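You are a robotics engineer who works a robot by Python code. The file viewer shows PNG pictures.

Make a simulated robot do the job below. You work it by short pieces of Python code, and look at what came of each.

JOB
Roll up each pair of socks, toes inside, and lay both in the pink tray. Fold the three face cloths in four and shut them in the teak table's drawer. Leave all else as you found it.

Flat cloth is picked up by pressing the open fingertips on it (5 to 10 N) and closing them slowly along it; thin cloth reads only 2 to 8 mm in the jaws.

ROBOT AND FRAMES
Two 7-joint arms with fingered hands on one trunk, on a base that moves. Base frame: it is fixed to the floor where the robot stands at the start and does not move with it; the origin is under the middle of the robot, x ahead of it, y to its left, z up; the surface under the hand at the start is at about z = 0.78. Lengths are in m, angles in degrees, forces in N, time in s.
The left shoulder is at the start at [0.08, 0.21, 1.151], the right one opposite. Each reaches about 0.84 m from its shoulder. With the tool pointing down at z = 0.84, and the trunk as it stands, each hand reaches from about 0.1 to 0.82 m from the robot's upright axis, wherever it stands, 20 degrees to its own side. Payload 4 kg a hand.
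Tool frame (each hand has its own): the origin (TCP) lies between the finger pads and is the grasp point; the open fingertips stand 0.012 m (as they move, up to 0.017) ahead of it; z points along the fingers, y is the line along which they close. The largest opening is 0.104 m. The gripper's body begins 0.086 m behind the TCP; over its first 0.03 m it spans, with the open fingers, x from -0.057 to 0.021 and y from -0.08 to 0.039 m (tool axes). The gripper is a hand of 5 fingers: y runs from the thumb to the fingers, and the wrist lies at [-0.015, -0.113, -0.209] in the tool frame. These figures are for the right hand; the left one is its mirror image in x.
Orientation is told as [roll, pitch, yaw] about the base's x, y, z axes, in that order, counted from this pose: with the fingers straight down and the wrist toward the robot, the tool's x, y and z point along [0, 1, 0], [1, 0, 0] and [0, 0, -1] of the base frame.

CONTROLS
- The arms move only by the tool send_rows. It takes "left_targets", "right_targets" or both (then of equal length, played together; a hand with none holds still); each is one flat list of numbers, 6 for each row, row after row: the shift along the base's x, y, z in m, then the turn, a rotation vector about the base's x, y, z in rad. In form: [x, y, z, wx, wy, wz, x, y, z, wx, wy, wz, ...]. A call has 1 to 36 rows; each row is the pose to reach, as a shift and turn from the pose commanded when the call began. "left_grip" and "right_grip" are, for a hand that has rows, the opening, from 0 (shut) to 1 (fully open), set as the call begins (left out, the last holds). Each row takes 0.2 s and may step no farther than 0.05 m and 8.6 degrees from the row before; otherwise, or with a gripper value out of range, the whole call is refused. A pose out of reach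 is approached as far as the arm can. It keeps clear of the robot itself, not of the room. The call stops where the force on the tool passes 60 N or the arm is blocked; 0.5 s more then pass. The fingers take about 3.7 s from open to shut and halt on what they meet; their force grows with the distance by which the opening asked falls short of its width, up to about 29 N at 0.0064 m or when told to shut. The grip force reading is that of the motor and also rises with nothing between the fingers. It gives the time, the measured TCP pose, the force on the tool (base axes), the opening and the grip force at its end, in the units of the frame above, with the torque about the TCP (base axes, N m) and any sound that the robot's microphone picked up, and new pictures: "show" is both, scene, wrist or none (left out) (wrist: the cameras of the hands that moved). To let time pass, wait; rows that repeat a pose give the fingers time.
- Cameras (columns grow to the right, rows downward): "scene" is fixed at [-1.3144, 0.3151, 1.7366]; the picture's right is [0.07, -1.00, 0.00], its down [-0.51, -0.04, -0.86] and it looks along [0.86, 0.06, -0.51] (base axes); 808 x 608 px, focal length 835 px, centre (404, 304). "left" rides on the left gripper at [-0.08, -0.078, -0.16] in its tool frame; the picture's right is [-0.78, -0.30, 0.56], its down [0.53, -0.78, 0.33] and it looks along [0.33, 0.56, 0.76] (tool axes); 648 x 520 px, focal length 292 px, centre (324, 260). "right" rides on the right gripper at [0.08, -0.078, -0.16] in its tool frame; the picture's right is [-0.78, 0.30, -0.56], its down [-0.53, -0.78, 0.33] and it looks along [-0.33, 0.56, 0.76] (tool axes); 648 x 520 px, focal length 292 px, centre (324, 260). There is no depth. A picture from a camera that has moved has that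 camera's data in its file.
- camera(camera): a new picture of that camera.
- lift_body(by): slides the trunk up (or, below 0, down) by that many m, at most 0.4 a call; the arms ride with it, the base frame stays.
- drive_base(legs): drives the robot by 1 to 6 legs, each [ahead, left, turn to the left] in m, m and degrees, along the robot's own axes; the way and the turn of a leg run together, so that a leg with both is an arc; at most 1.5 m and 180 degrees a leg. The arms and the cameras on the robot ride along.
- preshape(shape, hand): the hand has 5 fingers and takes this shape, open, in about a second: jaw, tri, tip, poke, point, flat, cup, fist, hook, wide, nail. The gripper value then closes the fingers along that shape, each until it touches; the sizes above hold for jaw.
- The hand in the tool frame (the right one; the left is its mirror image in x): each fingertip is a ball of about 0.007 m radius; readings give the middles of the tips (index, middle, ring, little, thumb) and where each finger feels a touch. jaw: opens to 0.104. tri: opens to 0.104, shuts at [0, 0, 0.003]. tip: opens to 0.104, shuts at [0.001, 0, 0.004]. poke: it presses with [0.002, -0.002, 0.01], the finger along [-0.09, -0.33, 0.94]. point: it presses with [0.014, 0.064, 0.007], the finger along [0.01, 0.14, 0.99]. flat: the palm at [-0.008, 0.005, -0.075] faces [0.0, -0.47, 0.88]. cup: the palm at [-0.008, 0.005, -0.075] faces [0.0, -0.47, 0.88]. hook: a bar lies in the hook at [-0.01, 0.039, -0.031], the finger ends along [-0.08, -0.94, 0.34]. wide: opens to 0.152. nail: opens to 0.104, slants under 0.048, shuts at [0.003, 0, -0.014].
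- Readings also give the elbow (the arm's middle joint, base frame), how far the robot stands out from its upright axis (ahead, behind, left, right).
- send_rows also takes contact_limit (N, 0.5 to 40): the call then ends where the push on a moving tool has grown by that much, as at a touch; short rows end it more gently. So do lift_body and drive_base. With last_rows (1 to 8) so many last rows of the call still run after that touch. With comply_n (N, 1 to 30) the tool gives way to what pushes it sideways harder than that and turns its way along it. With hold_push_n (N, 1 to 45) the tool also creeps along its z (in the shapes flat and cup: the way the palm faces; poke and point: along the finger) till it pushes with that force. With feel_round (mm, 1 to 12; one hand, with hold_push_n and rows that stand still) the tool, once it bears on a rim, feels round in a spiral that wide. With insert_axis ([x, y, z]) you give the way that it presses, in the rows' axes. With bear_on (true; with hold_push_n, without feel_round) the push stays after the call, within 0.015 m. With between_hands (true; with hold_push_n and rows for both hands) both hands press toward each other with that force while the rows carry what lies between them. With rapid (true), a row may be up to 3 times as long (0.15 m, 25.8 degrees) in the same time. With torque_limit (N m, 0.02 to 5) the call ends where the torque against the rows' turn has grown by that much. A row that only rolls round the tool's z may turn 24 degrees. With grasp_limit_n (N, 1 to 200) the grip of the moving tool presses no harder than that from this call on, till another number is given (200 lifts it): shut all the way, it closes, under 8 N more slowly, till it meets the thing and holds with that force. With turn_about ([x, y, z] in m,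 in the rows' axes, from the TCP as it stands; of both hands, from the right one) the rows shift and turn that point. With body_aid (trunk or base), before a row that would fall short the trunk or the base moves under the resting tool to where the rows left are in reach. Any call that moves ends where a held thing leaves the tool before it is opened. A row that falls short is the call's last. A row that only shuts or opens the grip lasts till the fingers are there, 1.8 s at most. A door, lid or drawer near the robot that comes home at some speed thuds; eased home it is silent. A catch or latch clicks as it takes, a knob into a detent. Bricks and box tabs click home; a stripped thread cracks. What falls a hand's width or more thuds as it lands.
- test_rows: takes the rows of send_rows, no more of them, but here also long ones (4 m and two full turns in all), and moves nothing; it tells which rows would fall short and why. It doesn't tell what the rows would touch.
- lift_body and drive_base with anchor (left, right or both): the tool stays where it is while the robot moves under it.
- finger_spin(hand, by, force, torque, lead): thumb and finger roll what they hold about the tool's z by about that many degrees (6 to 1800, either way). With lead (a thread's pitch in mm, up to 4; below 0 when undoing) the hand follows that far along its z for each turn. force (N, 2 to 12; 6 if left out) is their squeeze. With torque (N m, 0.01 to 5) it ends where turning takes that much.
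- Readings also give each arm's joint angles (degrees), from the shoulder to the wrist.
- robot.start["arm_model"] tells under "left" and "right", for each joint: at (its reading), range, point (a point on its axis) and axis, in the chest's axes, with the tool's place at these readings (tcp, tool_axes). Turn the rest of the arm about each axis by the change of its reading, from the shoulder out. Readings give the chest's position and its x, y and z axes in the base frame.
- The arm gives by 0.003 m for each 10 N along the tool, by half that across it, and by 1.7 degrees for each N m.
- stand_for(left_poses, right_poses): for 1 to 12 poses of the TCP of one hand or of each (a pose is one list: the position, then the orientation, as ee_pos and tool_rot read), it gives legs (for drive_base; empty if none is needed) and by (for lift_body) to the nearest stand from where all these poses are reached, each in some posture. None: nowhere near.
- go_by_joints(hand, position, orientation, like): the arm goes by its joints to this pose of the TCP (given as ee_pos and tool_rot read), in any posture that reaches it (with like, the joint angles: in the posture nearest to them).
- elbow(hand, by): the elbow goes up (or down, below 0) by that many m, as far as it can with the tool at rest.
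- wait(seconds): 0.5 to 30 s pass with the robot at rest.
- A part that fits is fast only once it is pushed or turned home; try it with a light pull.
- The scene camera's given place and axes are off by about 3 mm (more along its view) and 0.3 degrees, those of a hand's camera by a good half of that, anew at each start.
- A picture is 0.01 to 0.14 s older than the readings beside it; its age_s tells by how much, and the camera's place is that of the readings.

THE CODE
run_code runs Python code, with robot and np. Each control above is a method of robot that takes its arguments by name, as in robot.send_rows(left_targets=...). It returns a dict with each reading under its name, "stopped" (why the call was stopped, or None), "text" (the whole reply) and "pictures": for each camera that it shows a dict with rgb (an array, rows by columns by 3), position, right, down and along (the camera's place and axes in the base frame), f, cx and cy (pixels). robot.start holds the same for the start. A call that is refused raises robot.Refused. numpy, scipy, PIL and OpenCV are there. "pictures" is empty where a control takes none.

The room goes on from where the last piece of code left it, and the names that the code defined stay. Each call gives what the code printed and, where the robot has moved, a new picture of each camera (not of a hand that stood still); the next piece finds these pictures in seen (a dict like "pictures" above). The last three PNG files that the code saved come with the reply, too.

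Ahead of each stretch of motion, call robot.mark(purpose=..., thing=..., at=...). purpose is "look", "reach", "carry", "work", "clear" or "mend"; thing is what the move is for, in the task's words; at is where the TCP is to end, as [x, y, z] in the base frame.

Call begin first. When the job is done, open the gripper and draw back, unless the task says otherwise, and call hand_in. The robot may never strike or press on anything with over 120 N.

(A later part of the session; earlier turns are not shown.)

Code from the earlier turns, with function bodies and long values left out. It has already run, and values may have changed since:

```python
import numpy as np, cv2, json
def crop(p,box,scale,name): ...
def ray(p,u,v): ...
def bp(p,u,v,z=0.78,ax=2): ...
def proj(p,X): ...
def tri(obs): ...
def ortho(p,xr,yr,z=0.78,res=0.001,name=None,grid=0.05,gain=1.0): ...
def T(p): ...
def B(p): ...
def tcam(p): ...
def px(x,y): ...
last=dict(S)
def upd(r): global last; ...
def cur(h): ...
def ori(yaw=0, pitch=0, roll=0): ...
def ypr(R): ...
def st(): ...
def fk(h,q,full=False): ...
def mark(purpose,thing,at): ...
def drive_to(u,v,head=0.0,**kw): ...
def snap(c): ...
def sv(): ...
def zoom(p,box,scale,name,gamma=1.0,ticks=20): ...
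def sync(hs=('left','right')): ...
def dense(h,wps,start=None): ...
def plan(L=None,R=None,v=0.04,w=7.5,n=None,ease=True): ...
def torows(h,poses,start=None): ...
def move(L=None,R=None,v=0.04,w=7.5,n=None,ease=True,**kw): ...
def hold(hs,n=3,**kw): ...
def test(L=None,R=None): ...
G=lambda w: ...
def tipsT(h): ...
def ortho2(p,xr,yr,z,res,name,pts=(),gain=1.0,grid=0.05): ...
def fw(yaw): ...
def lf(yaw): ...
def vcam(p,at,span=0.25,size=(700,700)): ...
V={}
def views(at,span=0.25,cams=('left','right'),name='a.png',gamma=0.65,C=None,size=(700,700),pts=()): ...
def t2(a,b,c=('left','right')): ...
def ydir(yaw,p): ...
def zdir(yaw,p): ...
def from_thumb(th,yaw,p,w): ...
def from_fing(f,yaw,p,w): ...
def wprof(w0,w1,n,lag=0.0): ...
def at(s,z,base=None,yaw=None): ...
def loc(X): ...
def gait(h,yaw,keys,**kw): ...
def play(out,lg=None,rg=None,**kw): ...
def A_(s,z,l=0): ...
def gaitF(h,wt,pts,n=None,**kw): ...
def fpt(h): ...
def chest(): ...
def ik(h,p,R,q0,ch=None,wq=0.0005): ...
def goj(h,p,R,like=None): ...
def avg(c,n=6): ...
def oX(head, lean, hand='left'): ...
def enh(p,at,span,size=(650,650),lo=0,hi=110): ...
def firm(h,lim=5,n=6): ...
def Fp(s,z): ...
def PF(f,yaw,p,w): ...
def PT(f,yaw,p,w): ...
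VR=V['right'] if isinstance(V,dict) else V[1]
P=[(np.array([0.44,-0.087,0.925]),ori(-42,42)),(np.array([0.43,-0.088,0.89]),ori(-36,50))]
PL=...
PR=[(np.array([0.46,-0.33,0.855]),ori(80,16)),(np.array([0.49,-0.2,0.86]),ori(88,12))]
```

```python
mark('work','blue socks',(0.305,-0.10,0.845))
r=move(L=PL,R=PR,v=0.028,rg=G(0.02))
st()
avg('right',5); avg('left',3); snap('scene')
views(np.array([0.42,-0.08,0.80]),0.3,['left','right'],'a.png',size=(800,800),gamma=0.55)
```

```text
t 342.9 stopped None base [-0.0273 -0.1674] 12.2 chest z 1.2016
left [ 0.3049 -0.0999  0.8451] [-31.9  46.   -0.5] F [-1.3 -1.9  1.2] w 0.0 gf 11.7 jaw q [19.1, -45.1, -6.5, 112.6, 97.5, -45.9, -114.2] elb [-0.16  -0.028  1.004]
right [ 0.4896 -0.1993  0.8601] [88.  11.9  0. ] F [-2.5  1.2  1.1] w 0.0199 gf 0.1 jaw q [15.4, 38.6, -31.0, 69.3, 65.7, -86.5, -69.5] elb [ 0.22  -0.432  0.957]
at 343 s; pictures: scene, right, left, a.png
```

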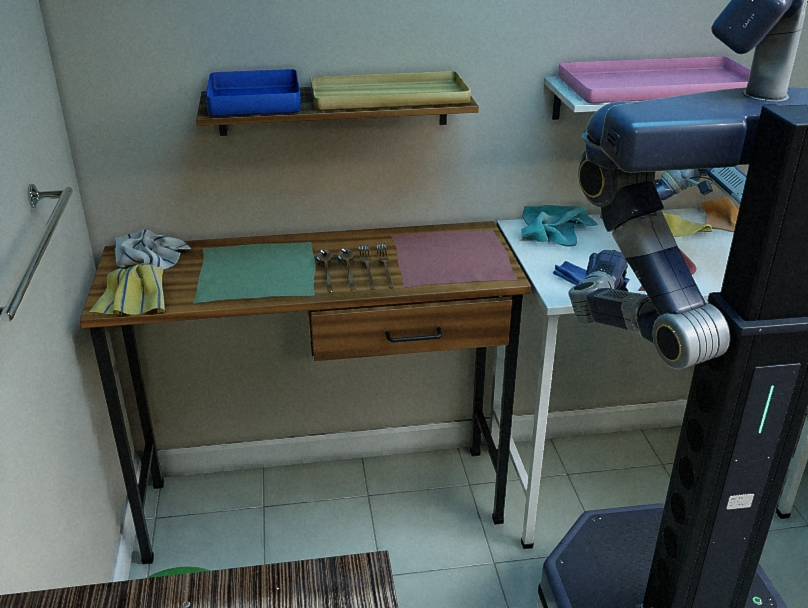

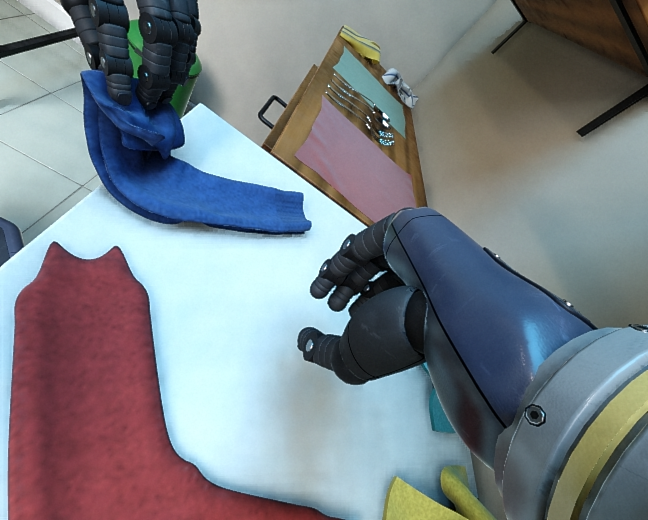

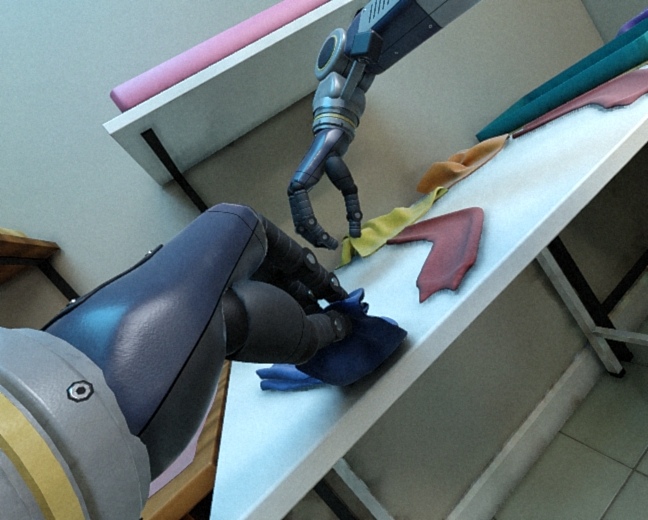

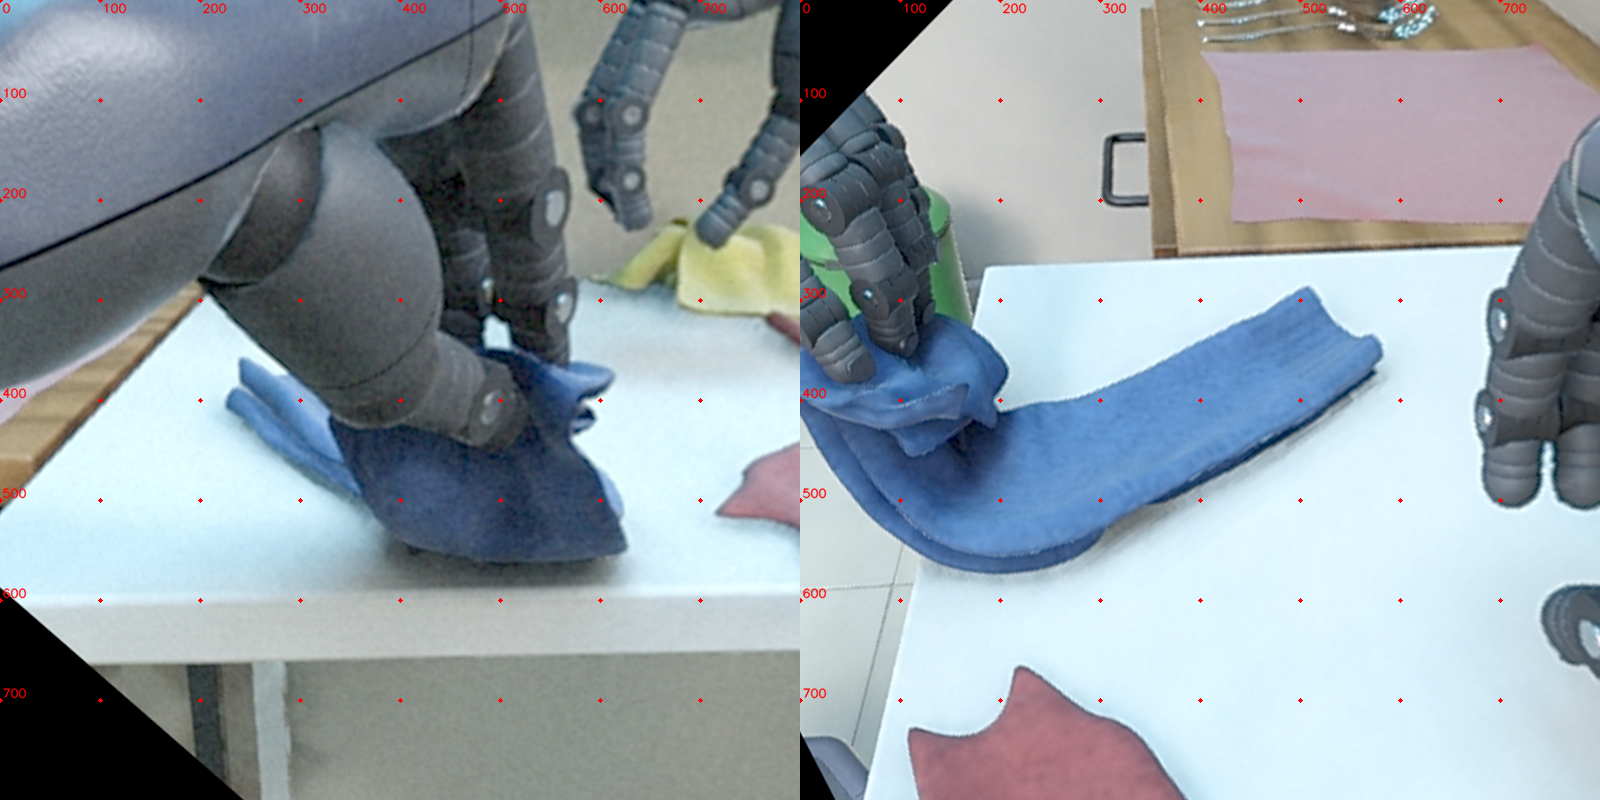

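```python
ortho2(tcam(snap('right')) if False else avg('right',4),(0.27,0.62),(-0.22,0.07),0.786,0.0005,'a.png')
```

```text
at 343 s; pictures: a.png
```

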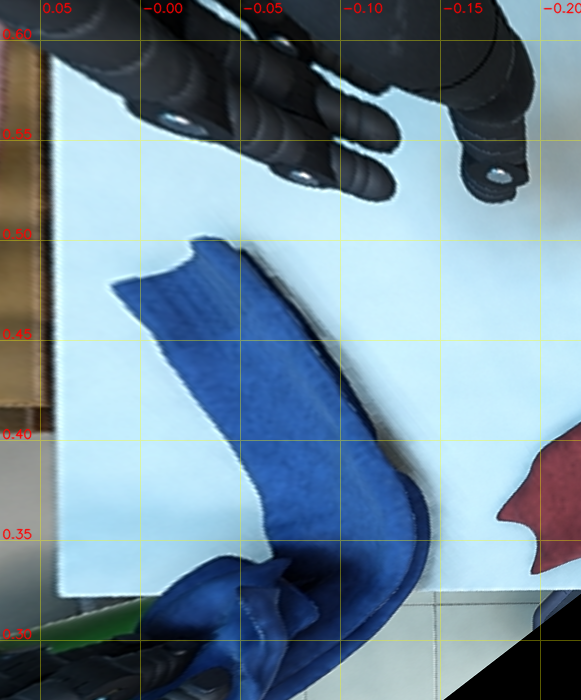

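```python
sync()
PR=[(np.array([0.462,-0.09,0.845]),ori(97,6)),(np.array([0.452,-0.048,0.815]),ori(100,3)),(np.array([0.452,-0.047,0.7955]),ori(100,3))]
PR2=[(np.array([0.522,-0.05,0.7955]),ori(88,3))]
PL2=[(np.array([0.325,-0.06,0.825]),ori(-35,47)),(np.array([0.333,-0.028,0.808]),ori(-36,48))]
print(test(R=PR+PR2)); print(test(L=PL2))
F0=np.array(last['right']['force']) if isinstance(last.get('right'),dict) and 'force' in last['right'] else None
mark('work','blue socks',(0.452,-0.047,0.7955))
r=move(R=PR,v=0.025)
st()
```

```text
every row is in reach
right fingertips at the last pose, as now bent (base frame): [[0.512, 0.079, 0.792], [0.529, 0.082, 0.792], [0.545, 0.085, 0.796], [0.559, 0.09, 0.809], [0.524, 0.046, 0.791]]
None
every row is in reach
left fingertips at the last pose, as now bent (base frame): [[0.337, 0.033, 0.81], [0.341, 0.053, 0.807], [0.342, 0.07, 0.807], [0.341, 0.086, 0.817], [0.328, 0.043, 0.799]]
None
t 345.4 stopped None base [-0.0273 -0.1674] 12.2 chest z 1.2016
left [ 0.3046 -0.0995  0.8447] [-31.8  46.   -0.5] F [-1.7 -2.   0.6] w 0.0 gf 12.1 jaw q [19.1, -45.1, -6.5, 112.5, 97.5, -45.9, -114.2] elb [-0.16  -0.028  1.004]
right [ 0.4524 -0.047   0.7961] [100.1   3.2  -0.2] F [-1.8  3.   2.6] w 0.0199 gf 0.0 jaw q [-8.9, 44.6, -36.8, 52.6, 61.6, -73.2, -68.1] elb [ 0.254 -0.357  0.977]
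at 345 s; pictures: scene, right
```

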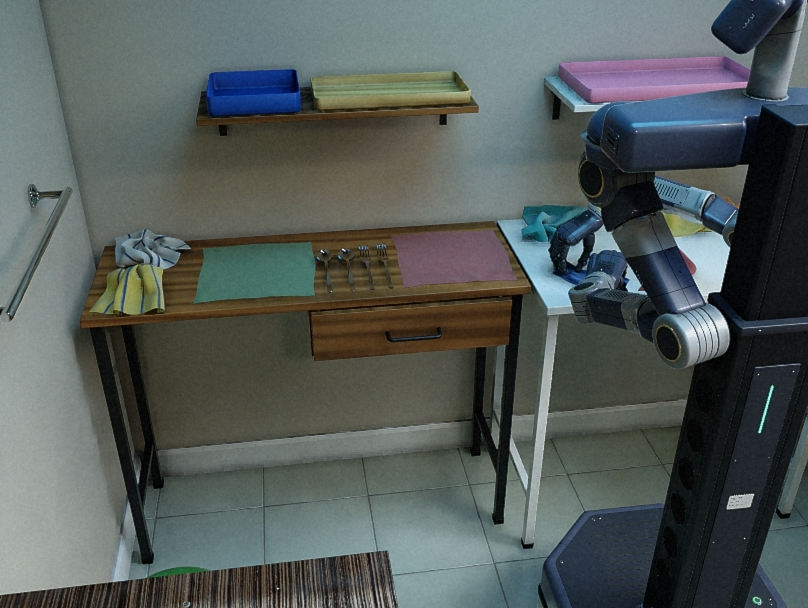

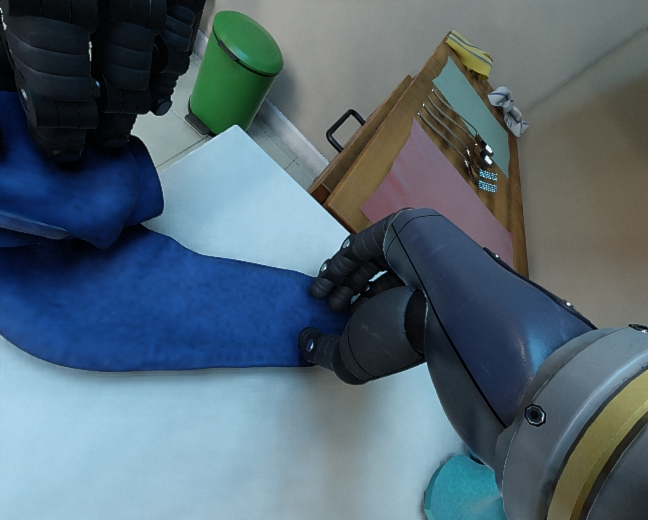

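```python
PR2=[(np.array([0.456,-0.047,0.7943]),ori(99,3)),(np.array([0.522,-0.05,0.7943]),ori(88,3))]
mark('work','blue socks',(0.522,-0.05,0.7943))
r=move(L=PL2,R=PR2,v=0.014)
st()
avg('right',5); avg('left',3); snap('scene')
views(np.array([0.40,-0.06,0.79]),0.22,['left','right'],'a.png',size=(800,800),gamma=0.55)
```

```text
t 348.6 stopped None base [-0.0273 -0.1674] 12.2 chest z 1.2006
left [ 0.3327 -0.0279  0.8081] [-35.8  47.9   0.2] F [-1.1 -3.2  0.3] w 0.0 gf 12.0 jaw q [16.5, -30.5, 9.3, 99.4, 100.4, -62.0, -111.0] elb [-0.106 -0.007  0.952]
right [ 0.5219 -0.049   0.7954] [88.3  3.  -0.3] F [-4.6  1.9  3.4] w 0.0216 gf 0.0 jaw q [-11.5, 52.5, -34.7, 38.1, 62.7, -65.1, -65.8] elb [ 0.281 -0.341  1.005]
at 349 s; pictures: scene, right, left, a.png
```

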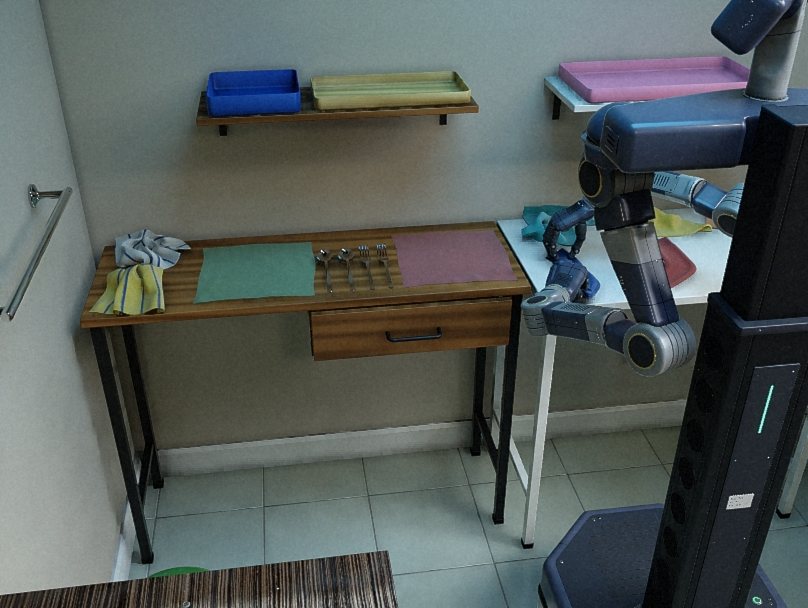

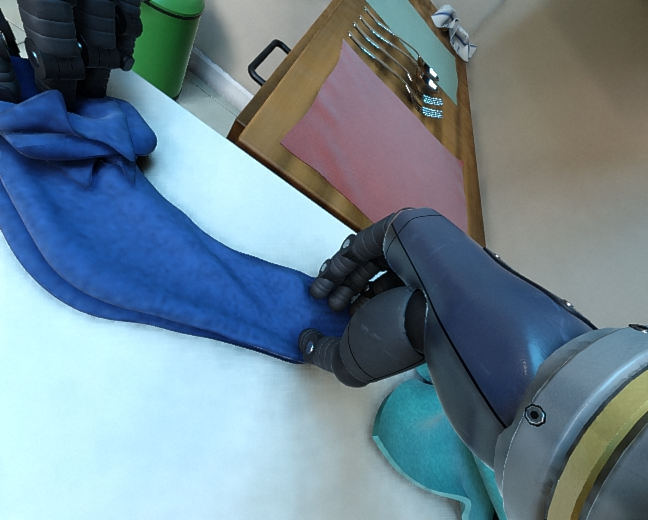

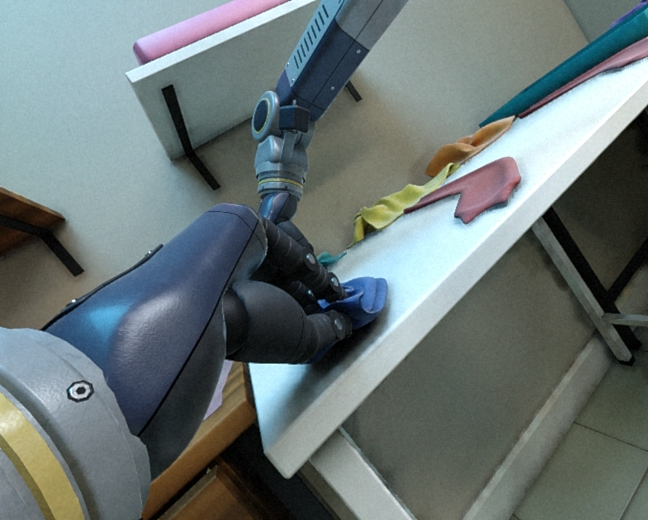

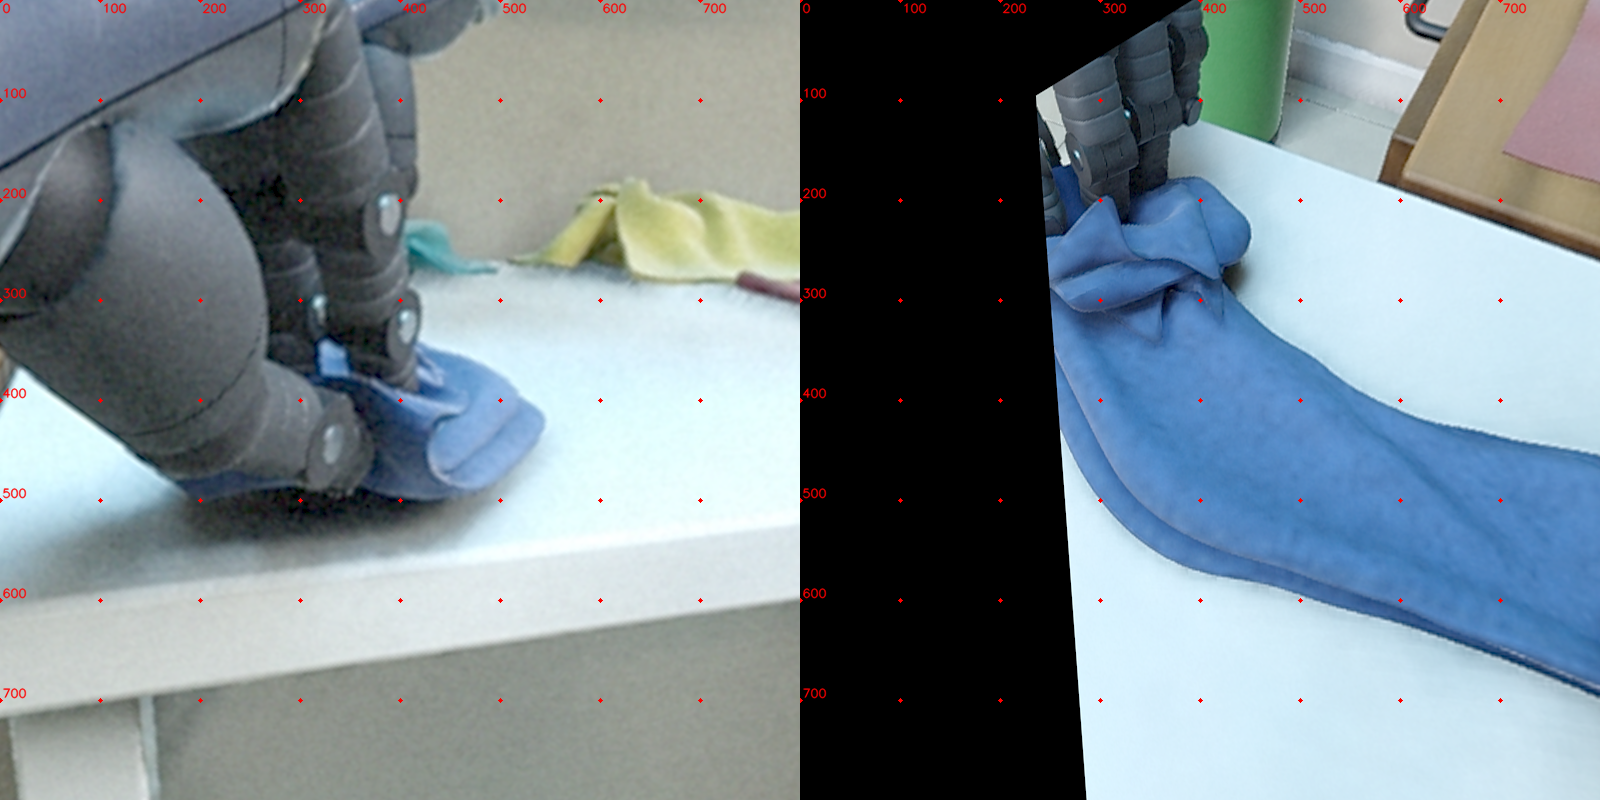

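```python
ortho2(avg('right',4),(0.28,0.60),(-0.18,0.07),0.788,0.0004,'a.png',gain=1.6,pts=[tuple(p) for p in tipsT('left')])
print(tipsT('left'))
```

```text
[[ 0.336  -0.0399  0.8106]
 [ 0.3447 -0.0226  0.807 ]
 [ 0.3482 -0.0049  0.807 ]
 [ 0.351   0.0118  0.8171]
 [ 0.3298 -0.0281  0.7998]]
at 349 s; pictures: a.png
```

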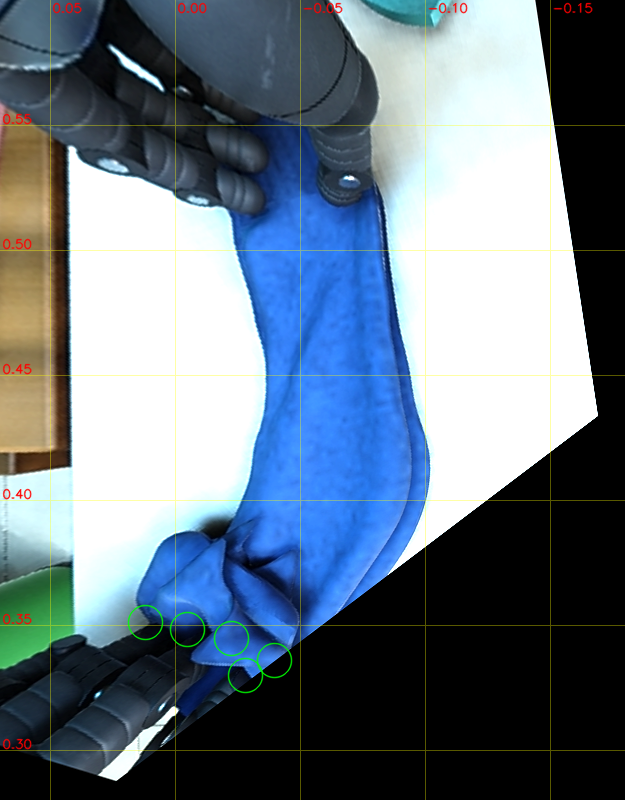

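```python
sync()
PR=[(np.array([0.52,-0.055,0.82]),ori(88,4)),(np.array([0.50,-0.16,0.85]),ori(84,10)),(np.array([0.46,-0.31,0.85]),ori(78,16))]
PL=[(np.array([0.340,-0.031,0.828]),ori(-34,30)),(np.array([0.362,-0.042,0.834]),ori(-31,0)),(np.array([0.384,-0.052,0.827]),ori(-28,-32)),(np.array([0.393,-0.057,0.814]),ori(-26,-53))]
print(test(R=PR)); print(test(L=PL))
```

```text
every row is in reach
right fingertips at the last pose, as now bent (base frame): [[0.51, -0.188, 0.85], [0.527, -0.187, 0.85], [0.544, -0.189, 0.853], [0.558, -0.189, 0.866], [0.517, -0.221, 0.841]]
None
every row is in reach
left fingertips at the last pose, as now bent (base frame): [[0.394, 0.02, 0.804], [0.396, 0.041, 0.808], [0.402, 0.056, 0.814], [0.417, 0.068, 0.819], [0.388, 0.028, 0.818]]
None
at 349 s; pictures: scene
```

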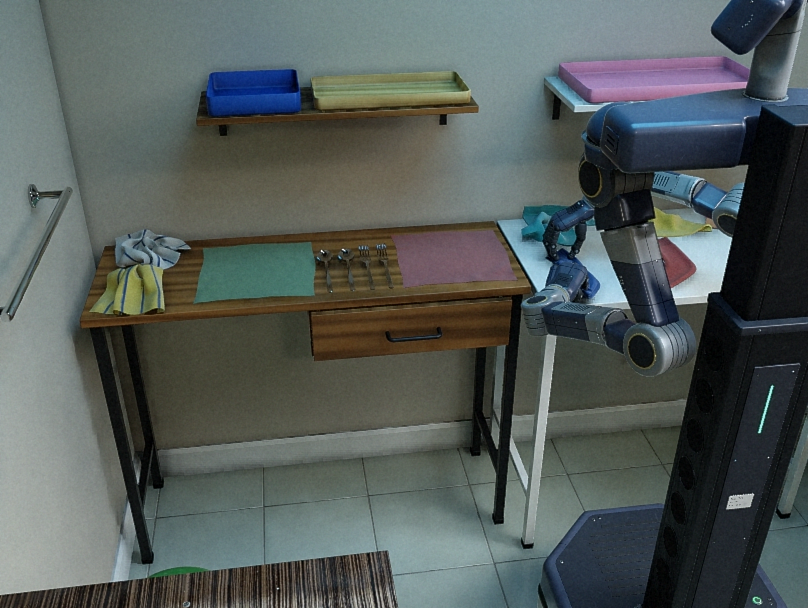

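```python
mark('clear','blue socks',(0.46,-0.31,0.85))
r=move(R=PR,v=0.04)
mark('work','blue socks',(0.393,-0.057,0.814))
r=move(L=PL,v=0.02)
st()
avg('right',5); avg('left',3); snap('scene')
views(np.array([0.40,-0.06,0.80]),0.2,['left','right'],'a.png',size=(800,800),gamma=0.55)
```

```text
t 355.3 stopped None base [-0.0273 -0.1674] 12.2 chest z 1.2016
left [ 0.3929 -0.0575  0.8133] [-26.2 -52.6  -0.6] F [1.6 0.  0. ] w 0.0 gf 12.3 jaw q [4.1, 40.5, -37.4, 66.4, 25.2, -115.1, 4.9] elb [0.236 0.069 0.963]
right [ 0.4604 -0.3114  0.8488] [77.8 16.   0.1] F [ 0.1  2.5 -0.3] w 0.0202 gf 0.0 jaw q [33.3, 27.4, -26.5, 79.7, 65.0, -93.9, -75.1] elb [ 0.153 -0.45   0.927]
at 355 s; pictures: scene, right, left, a.png
```

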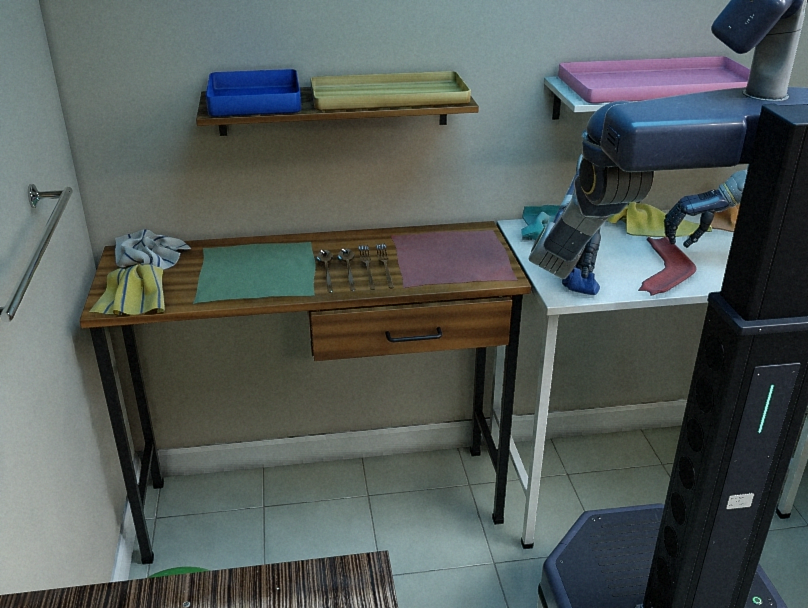

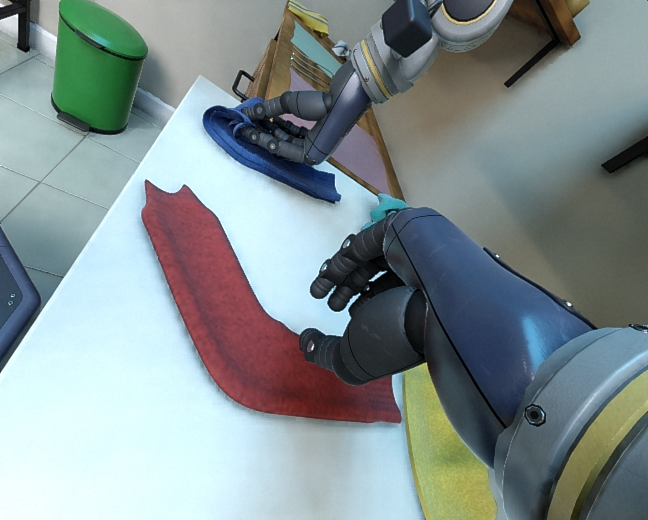

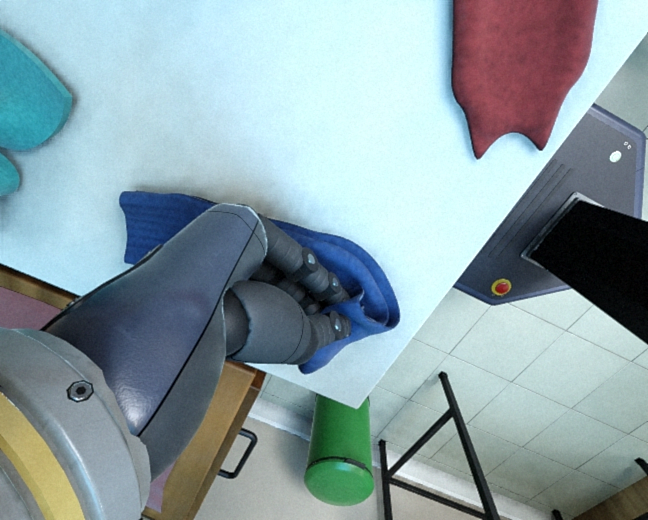

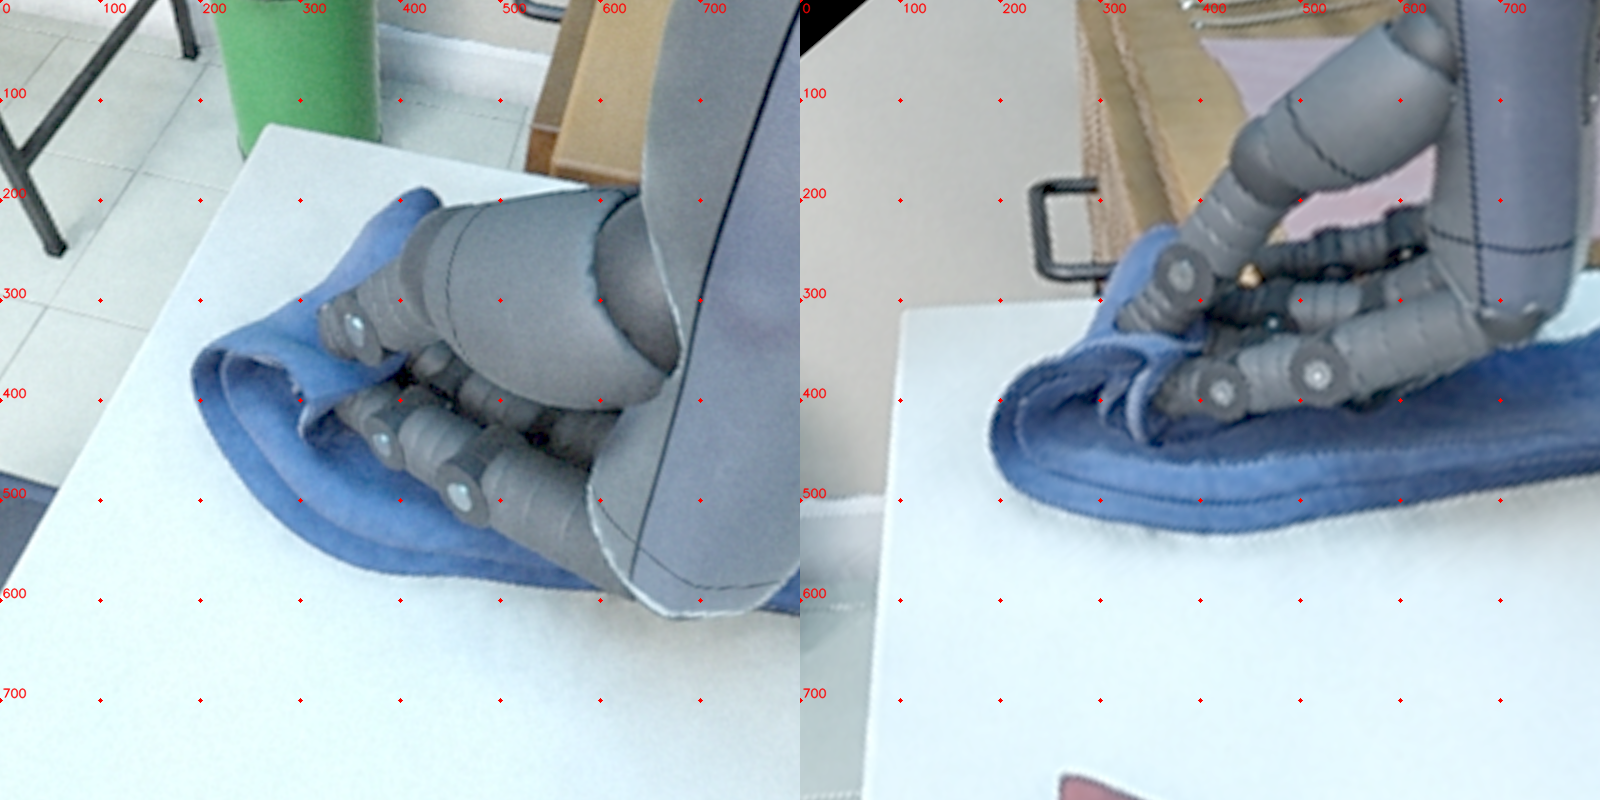

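```python
sync()
f0=fpt('left'); print(f0)
YW=-26
def Q(ds,z): 
    p=f0+ds*fw(YW); p[2]=z; return p
mark('clear','blue socks',tuple(Q(0.02,0.85)))
r=gaitF('left',0.04,[(Q(0.006,0.806),-52,YW),(Q(0.018,0.813),-44,YW),(Q(0.028,0.826),-28,YW),(Q(0.028,0.85),-5,YW)])
mark('reach','blue socks',(0.33,-0.03,0.845))
r=move(L=[(np.array([0.365,-0.045,0.86]),ori(-28,20)),(np.array([0.325,-0.026,0.845]),ori(-30,42))],v=0.03)
st()
avg('right',5); avg('left',3); snap('scene')
views(np.array([0.385,-0.055,0.80]),0.18,['left','right'],'a.png',size=(800,800),gamma=0.55)
```

```text
[ 0.3942 -0.0581  0.8049]
t 361.1 stopped None base [-0.0273 -0.1674] 12.2 chest z 1.2008
left [ 0.3246 -0.0254  0.8448] [-29.9  41.7  -0.1] F [-0.3 -1.8  0.7] w 0.0409 gf 0.0 jaw q [18.7, -37.7, 6.2, 114.1, 89.8, -53.3, -98.4] elb [-0.133 -0.023  0.976]
right [ 0.4604 -0.3113  0.8488] [77.8 16.   0.1] F [-0.2  2.2 -0.1] w 0.0202 gf 0.0 jaw q [33.1, 27.6, -26.5, 79.4, 65.1, -93.8, -75.0] elb [ 0.154 -0.451  0.927]
at 361 s; pictures: scene, left, a.png
```

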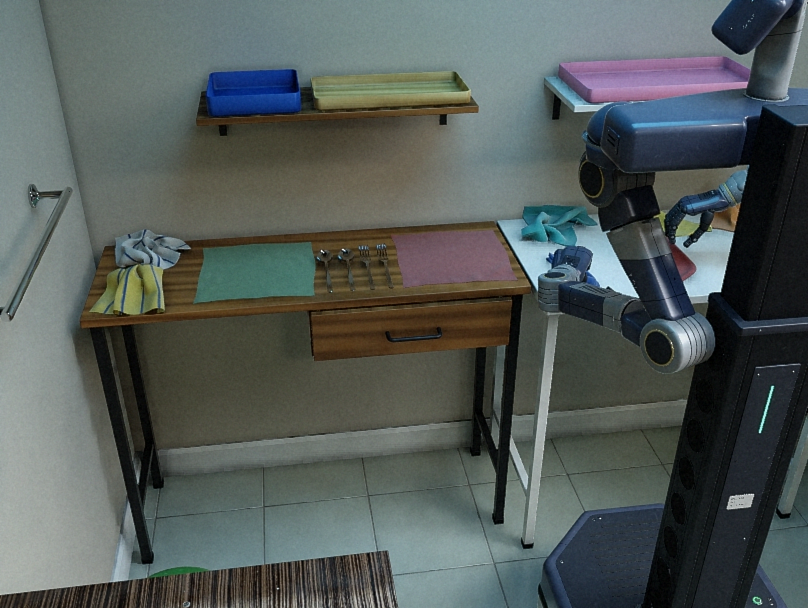

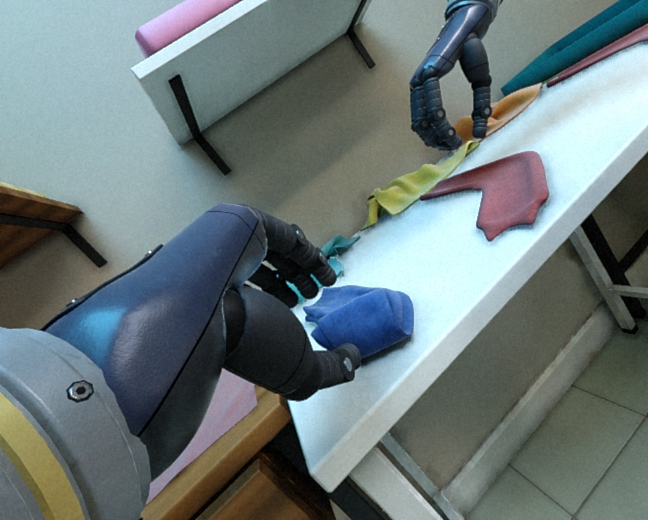

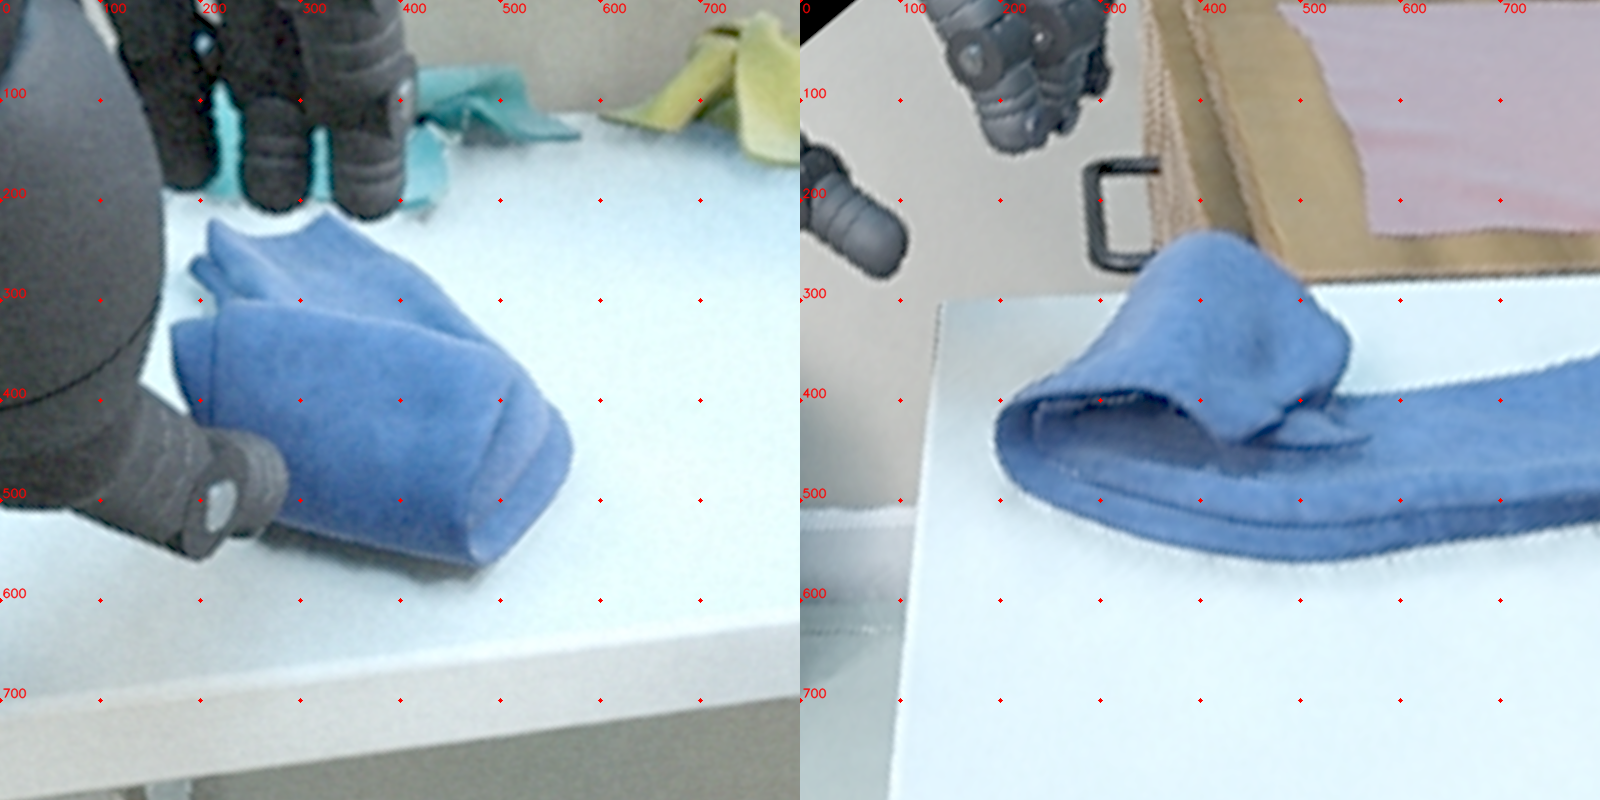

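```python
avg('right',12); avg('left',6)
views(np.array([0.385,-0.06,0.80]),0.11,['left','right'],'a.png',size=(800,800),gamma=0.45)
```

```text
at 361 s; pictures: a.png
```

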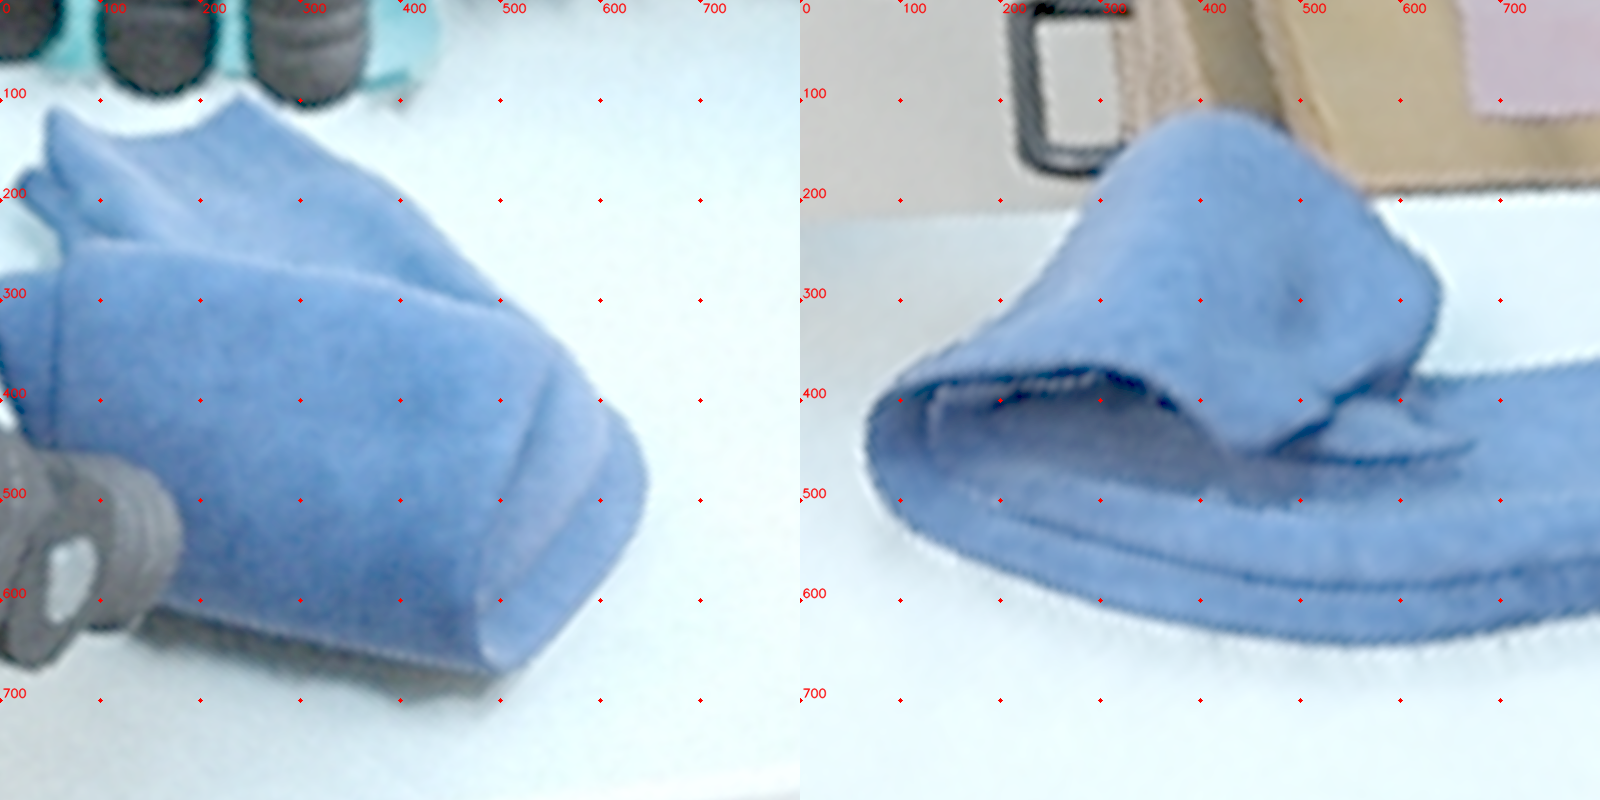

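```python
VL=V['left'] if isinstance(V,dict) else V[0]; VR=V['right'] if isinstance(V,dict) else V[1]
t2((477,580),(868-800,435))
t2((70,245),(1215-800,110))
t2((545,350),(1100-800,365))
t2((648,480),(1330-800,640))
print(bp(VL,485,670,0.783),bp(VL,160,612,0.783))
for px_ in [(1440-800,290),(1330-800,405),(1255-800,450),(1472-800,445)]: print(bp(VR,*px_,0.798).round(3))
```

```text
[ 0.3395 -0.0604  0.7969] err 0.0003
[ 0.3903 -0.0167  0.8246] err 0.0009
[ 0.3704 -0.0759  0.813 ] err 0.0008
[ 0.3971 -0.0986  0.7812] err 0.0034
[ 0.3419 -0.0621  0.783 ] [ 0.3634 -0.0244  0.783 ]
[ 0.424 -0.023  0.798]
[ 0.403 -0.059  0.798]
[ 0.392 -0.071  0.798]
[ 0.421 -0.072  0.798]
at 361 s; pictures: none, as the robot has not moved
```

```python
sync()
YW=-31; p0=np.array([0.354,-0.0355,0.0])
def S(s,z,l=0.0):
    p=p0+s*fw(YW)+l*lf(YW); p[2]=z; return p
mark('reach','blue socks',tuple(S(0.01,0.796)))
r=move(L=[PT(S(-0.02,0.802),YW,47,0.041),PT(S(-0.014,0.791),YW,48,0.041)],v=0.02)
r=gait('left',YW,[(0.0,[(S(-0.006,0.790),44),(S(0.002,0.790),37)])])
firm('left'); st()
avg('right',5); avg('left',3)
views(np.array([0.385,-0.055,0.80]),0.16,['left','right'],'a.png',size=(800,800),gamma=0.5)
PL=[(np.array([0.364,-0.042,0.823]),ori(-29,27)),(np.array([0.383,-0.05,0.841]),ori(-18,3)),(np.array([0.414,-0.058,0.838]),ori(-6,-28)),(np.array([0.436,-0.06,0.818]),ori(3,-52))]
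print(test(L=PL))
```

```text
> left_touch: [-, -, -, -, [-0.0032, -0.0162, 0.0124]]
left grip 11.9 0.0 [[-0.0065, 0.0044, 0.0034], [0.0113, 0.0045, 0.0047], [0.0278, -0.0004, 0.0009], [0.0418, 0.0019, -0.0124], [-0.0003, -0.0117, 0.0039]]
t 364.5 stopped None base [-0.0273 -0.1675] 12.2 chest z 1.2008
left [ 0.36   -0.0392  0.8002] [-31.4  37.3   0.4] F [-3.  -2.3  5.9] w 0.0 gf 11.9 jaw q [16.8, -29.1, 0.8, 105.7, 81.4, -47.1, -94.3] elb [-0.102 -0.004  0.949]
right [ 0.4602 -0.3115  0.8487] [77.8 16.   0.1] F [-0.3  2.2 -0.1] w 0.0202 gf 0.0 jaw q [33.1, 27.6, -26.5, 79.4, 65.1, -93.8, -75.1] elb [ 0.154 -0.451  0.927]
every row is in reach
left fingertips at the last pose, as now bent (base frame): [[0.44, 0.03, 0.813], [0.435, 0.045, 0.812], [0.431, 0.061, 0.818], [0.439, 0.078, 0.825], [0.429, 0.032, 0.826]]
None
at 365 s; pictures: scene, left, a.png
```

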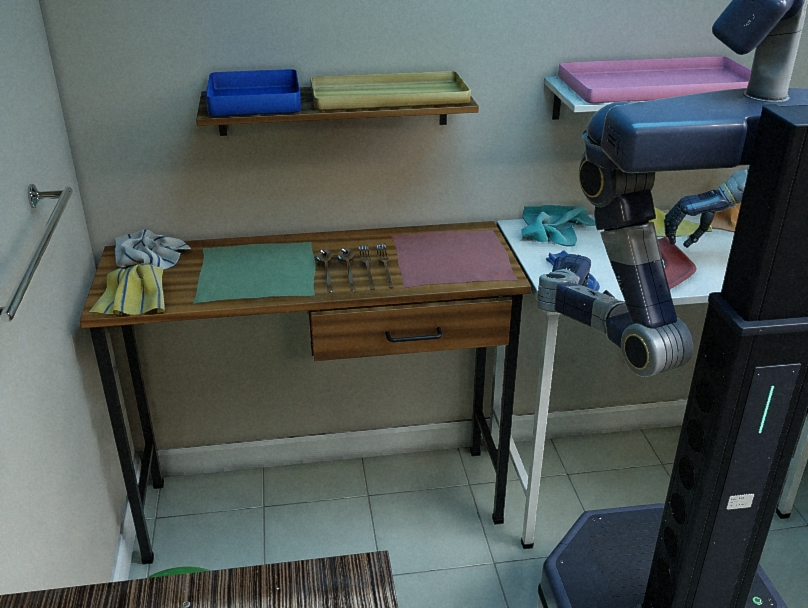

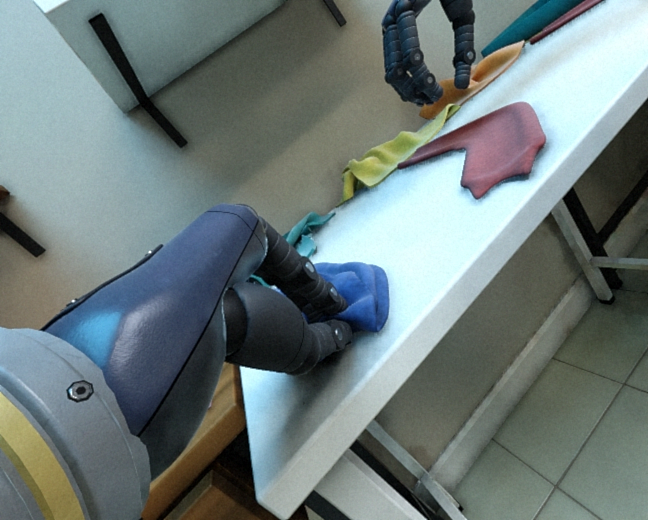

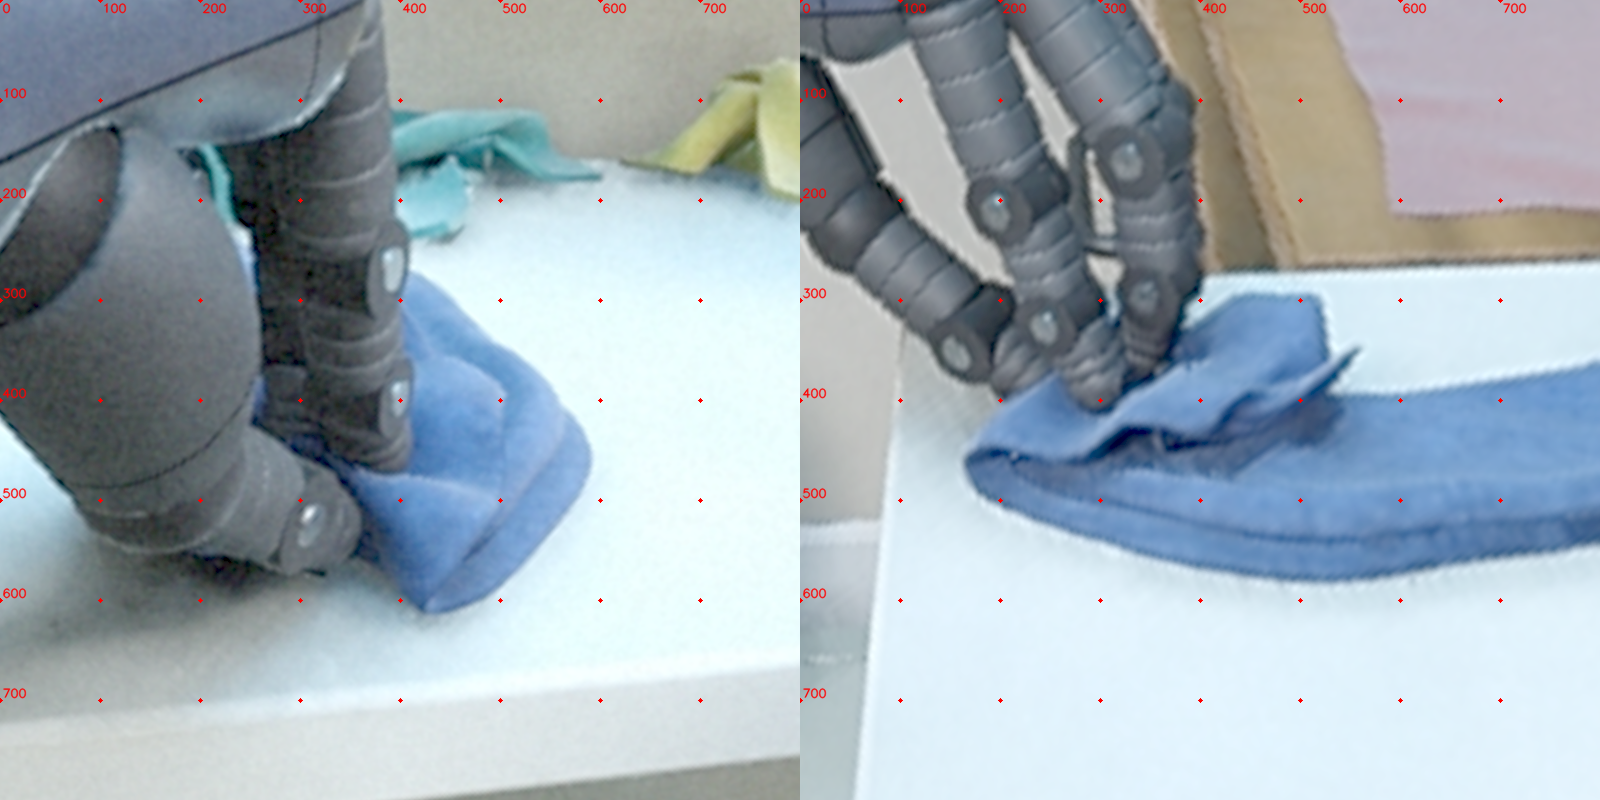

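```python
sync()
mark('work','blue socks',(0.436,-0.06,0.818))
r=move(L=PL[:2],v=0.02)
avg('right',3); avg('left',2)
views(np.array([0.40,-0.055,0.81]),0.16,['left','right'],'b.png',size=(800,800),gamma=0.5)
st()
```

```text
t 366.5 stopped None base [-0.0273 -0.1674] 12.2 chest z 1.2008
left [ 0.3825 -0.0503  0.8379] [-17.6   2.7   0.1] F [ 0.6 -0.6 -1.8] w 0.0 gf 12.2 jaw q [18.0, -6.6, -27.2, 119.2, 3.3, -74.0, -9.5] elb [0.002 0.036 0.905]
right [ 0.4602 -0.3114  0.849 ] [77.8 16.   0. ] F [-0.2  2.2  0. ] w 0.0202 gf 0.1 jaw q [33.2, 27.5, -26.5, 79.7, 65.0, -93.9, -75.0] elb [ 0.154 -0.451  0.927]
at 367 s; pictures: scene, left, b.png
```

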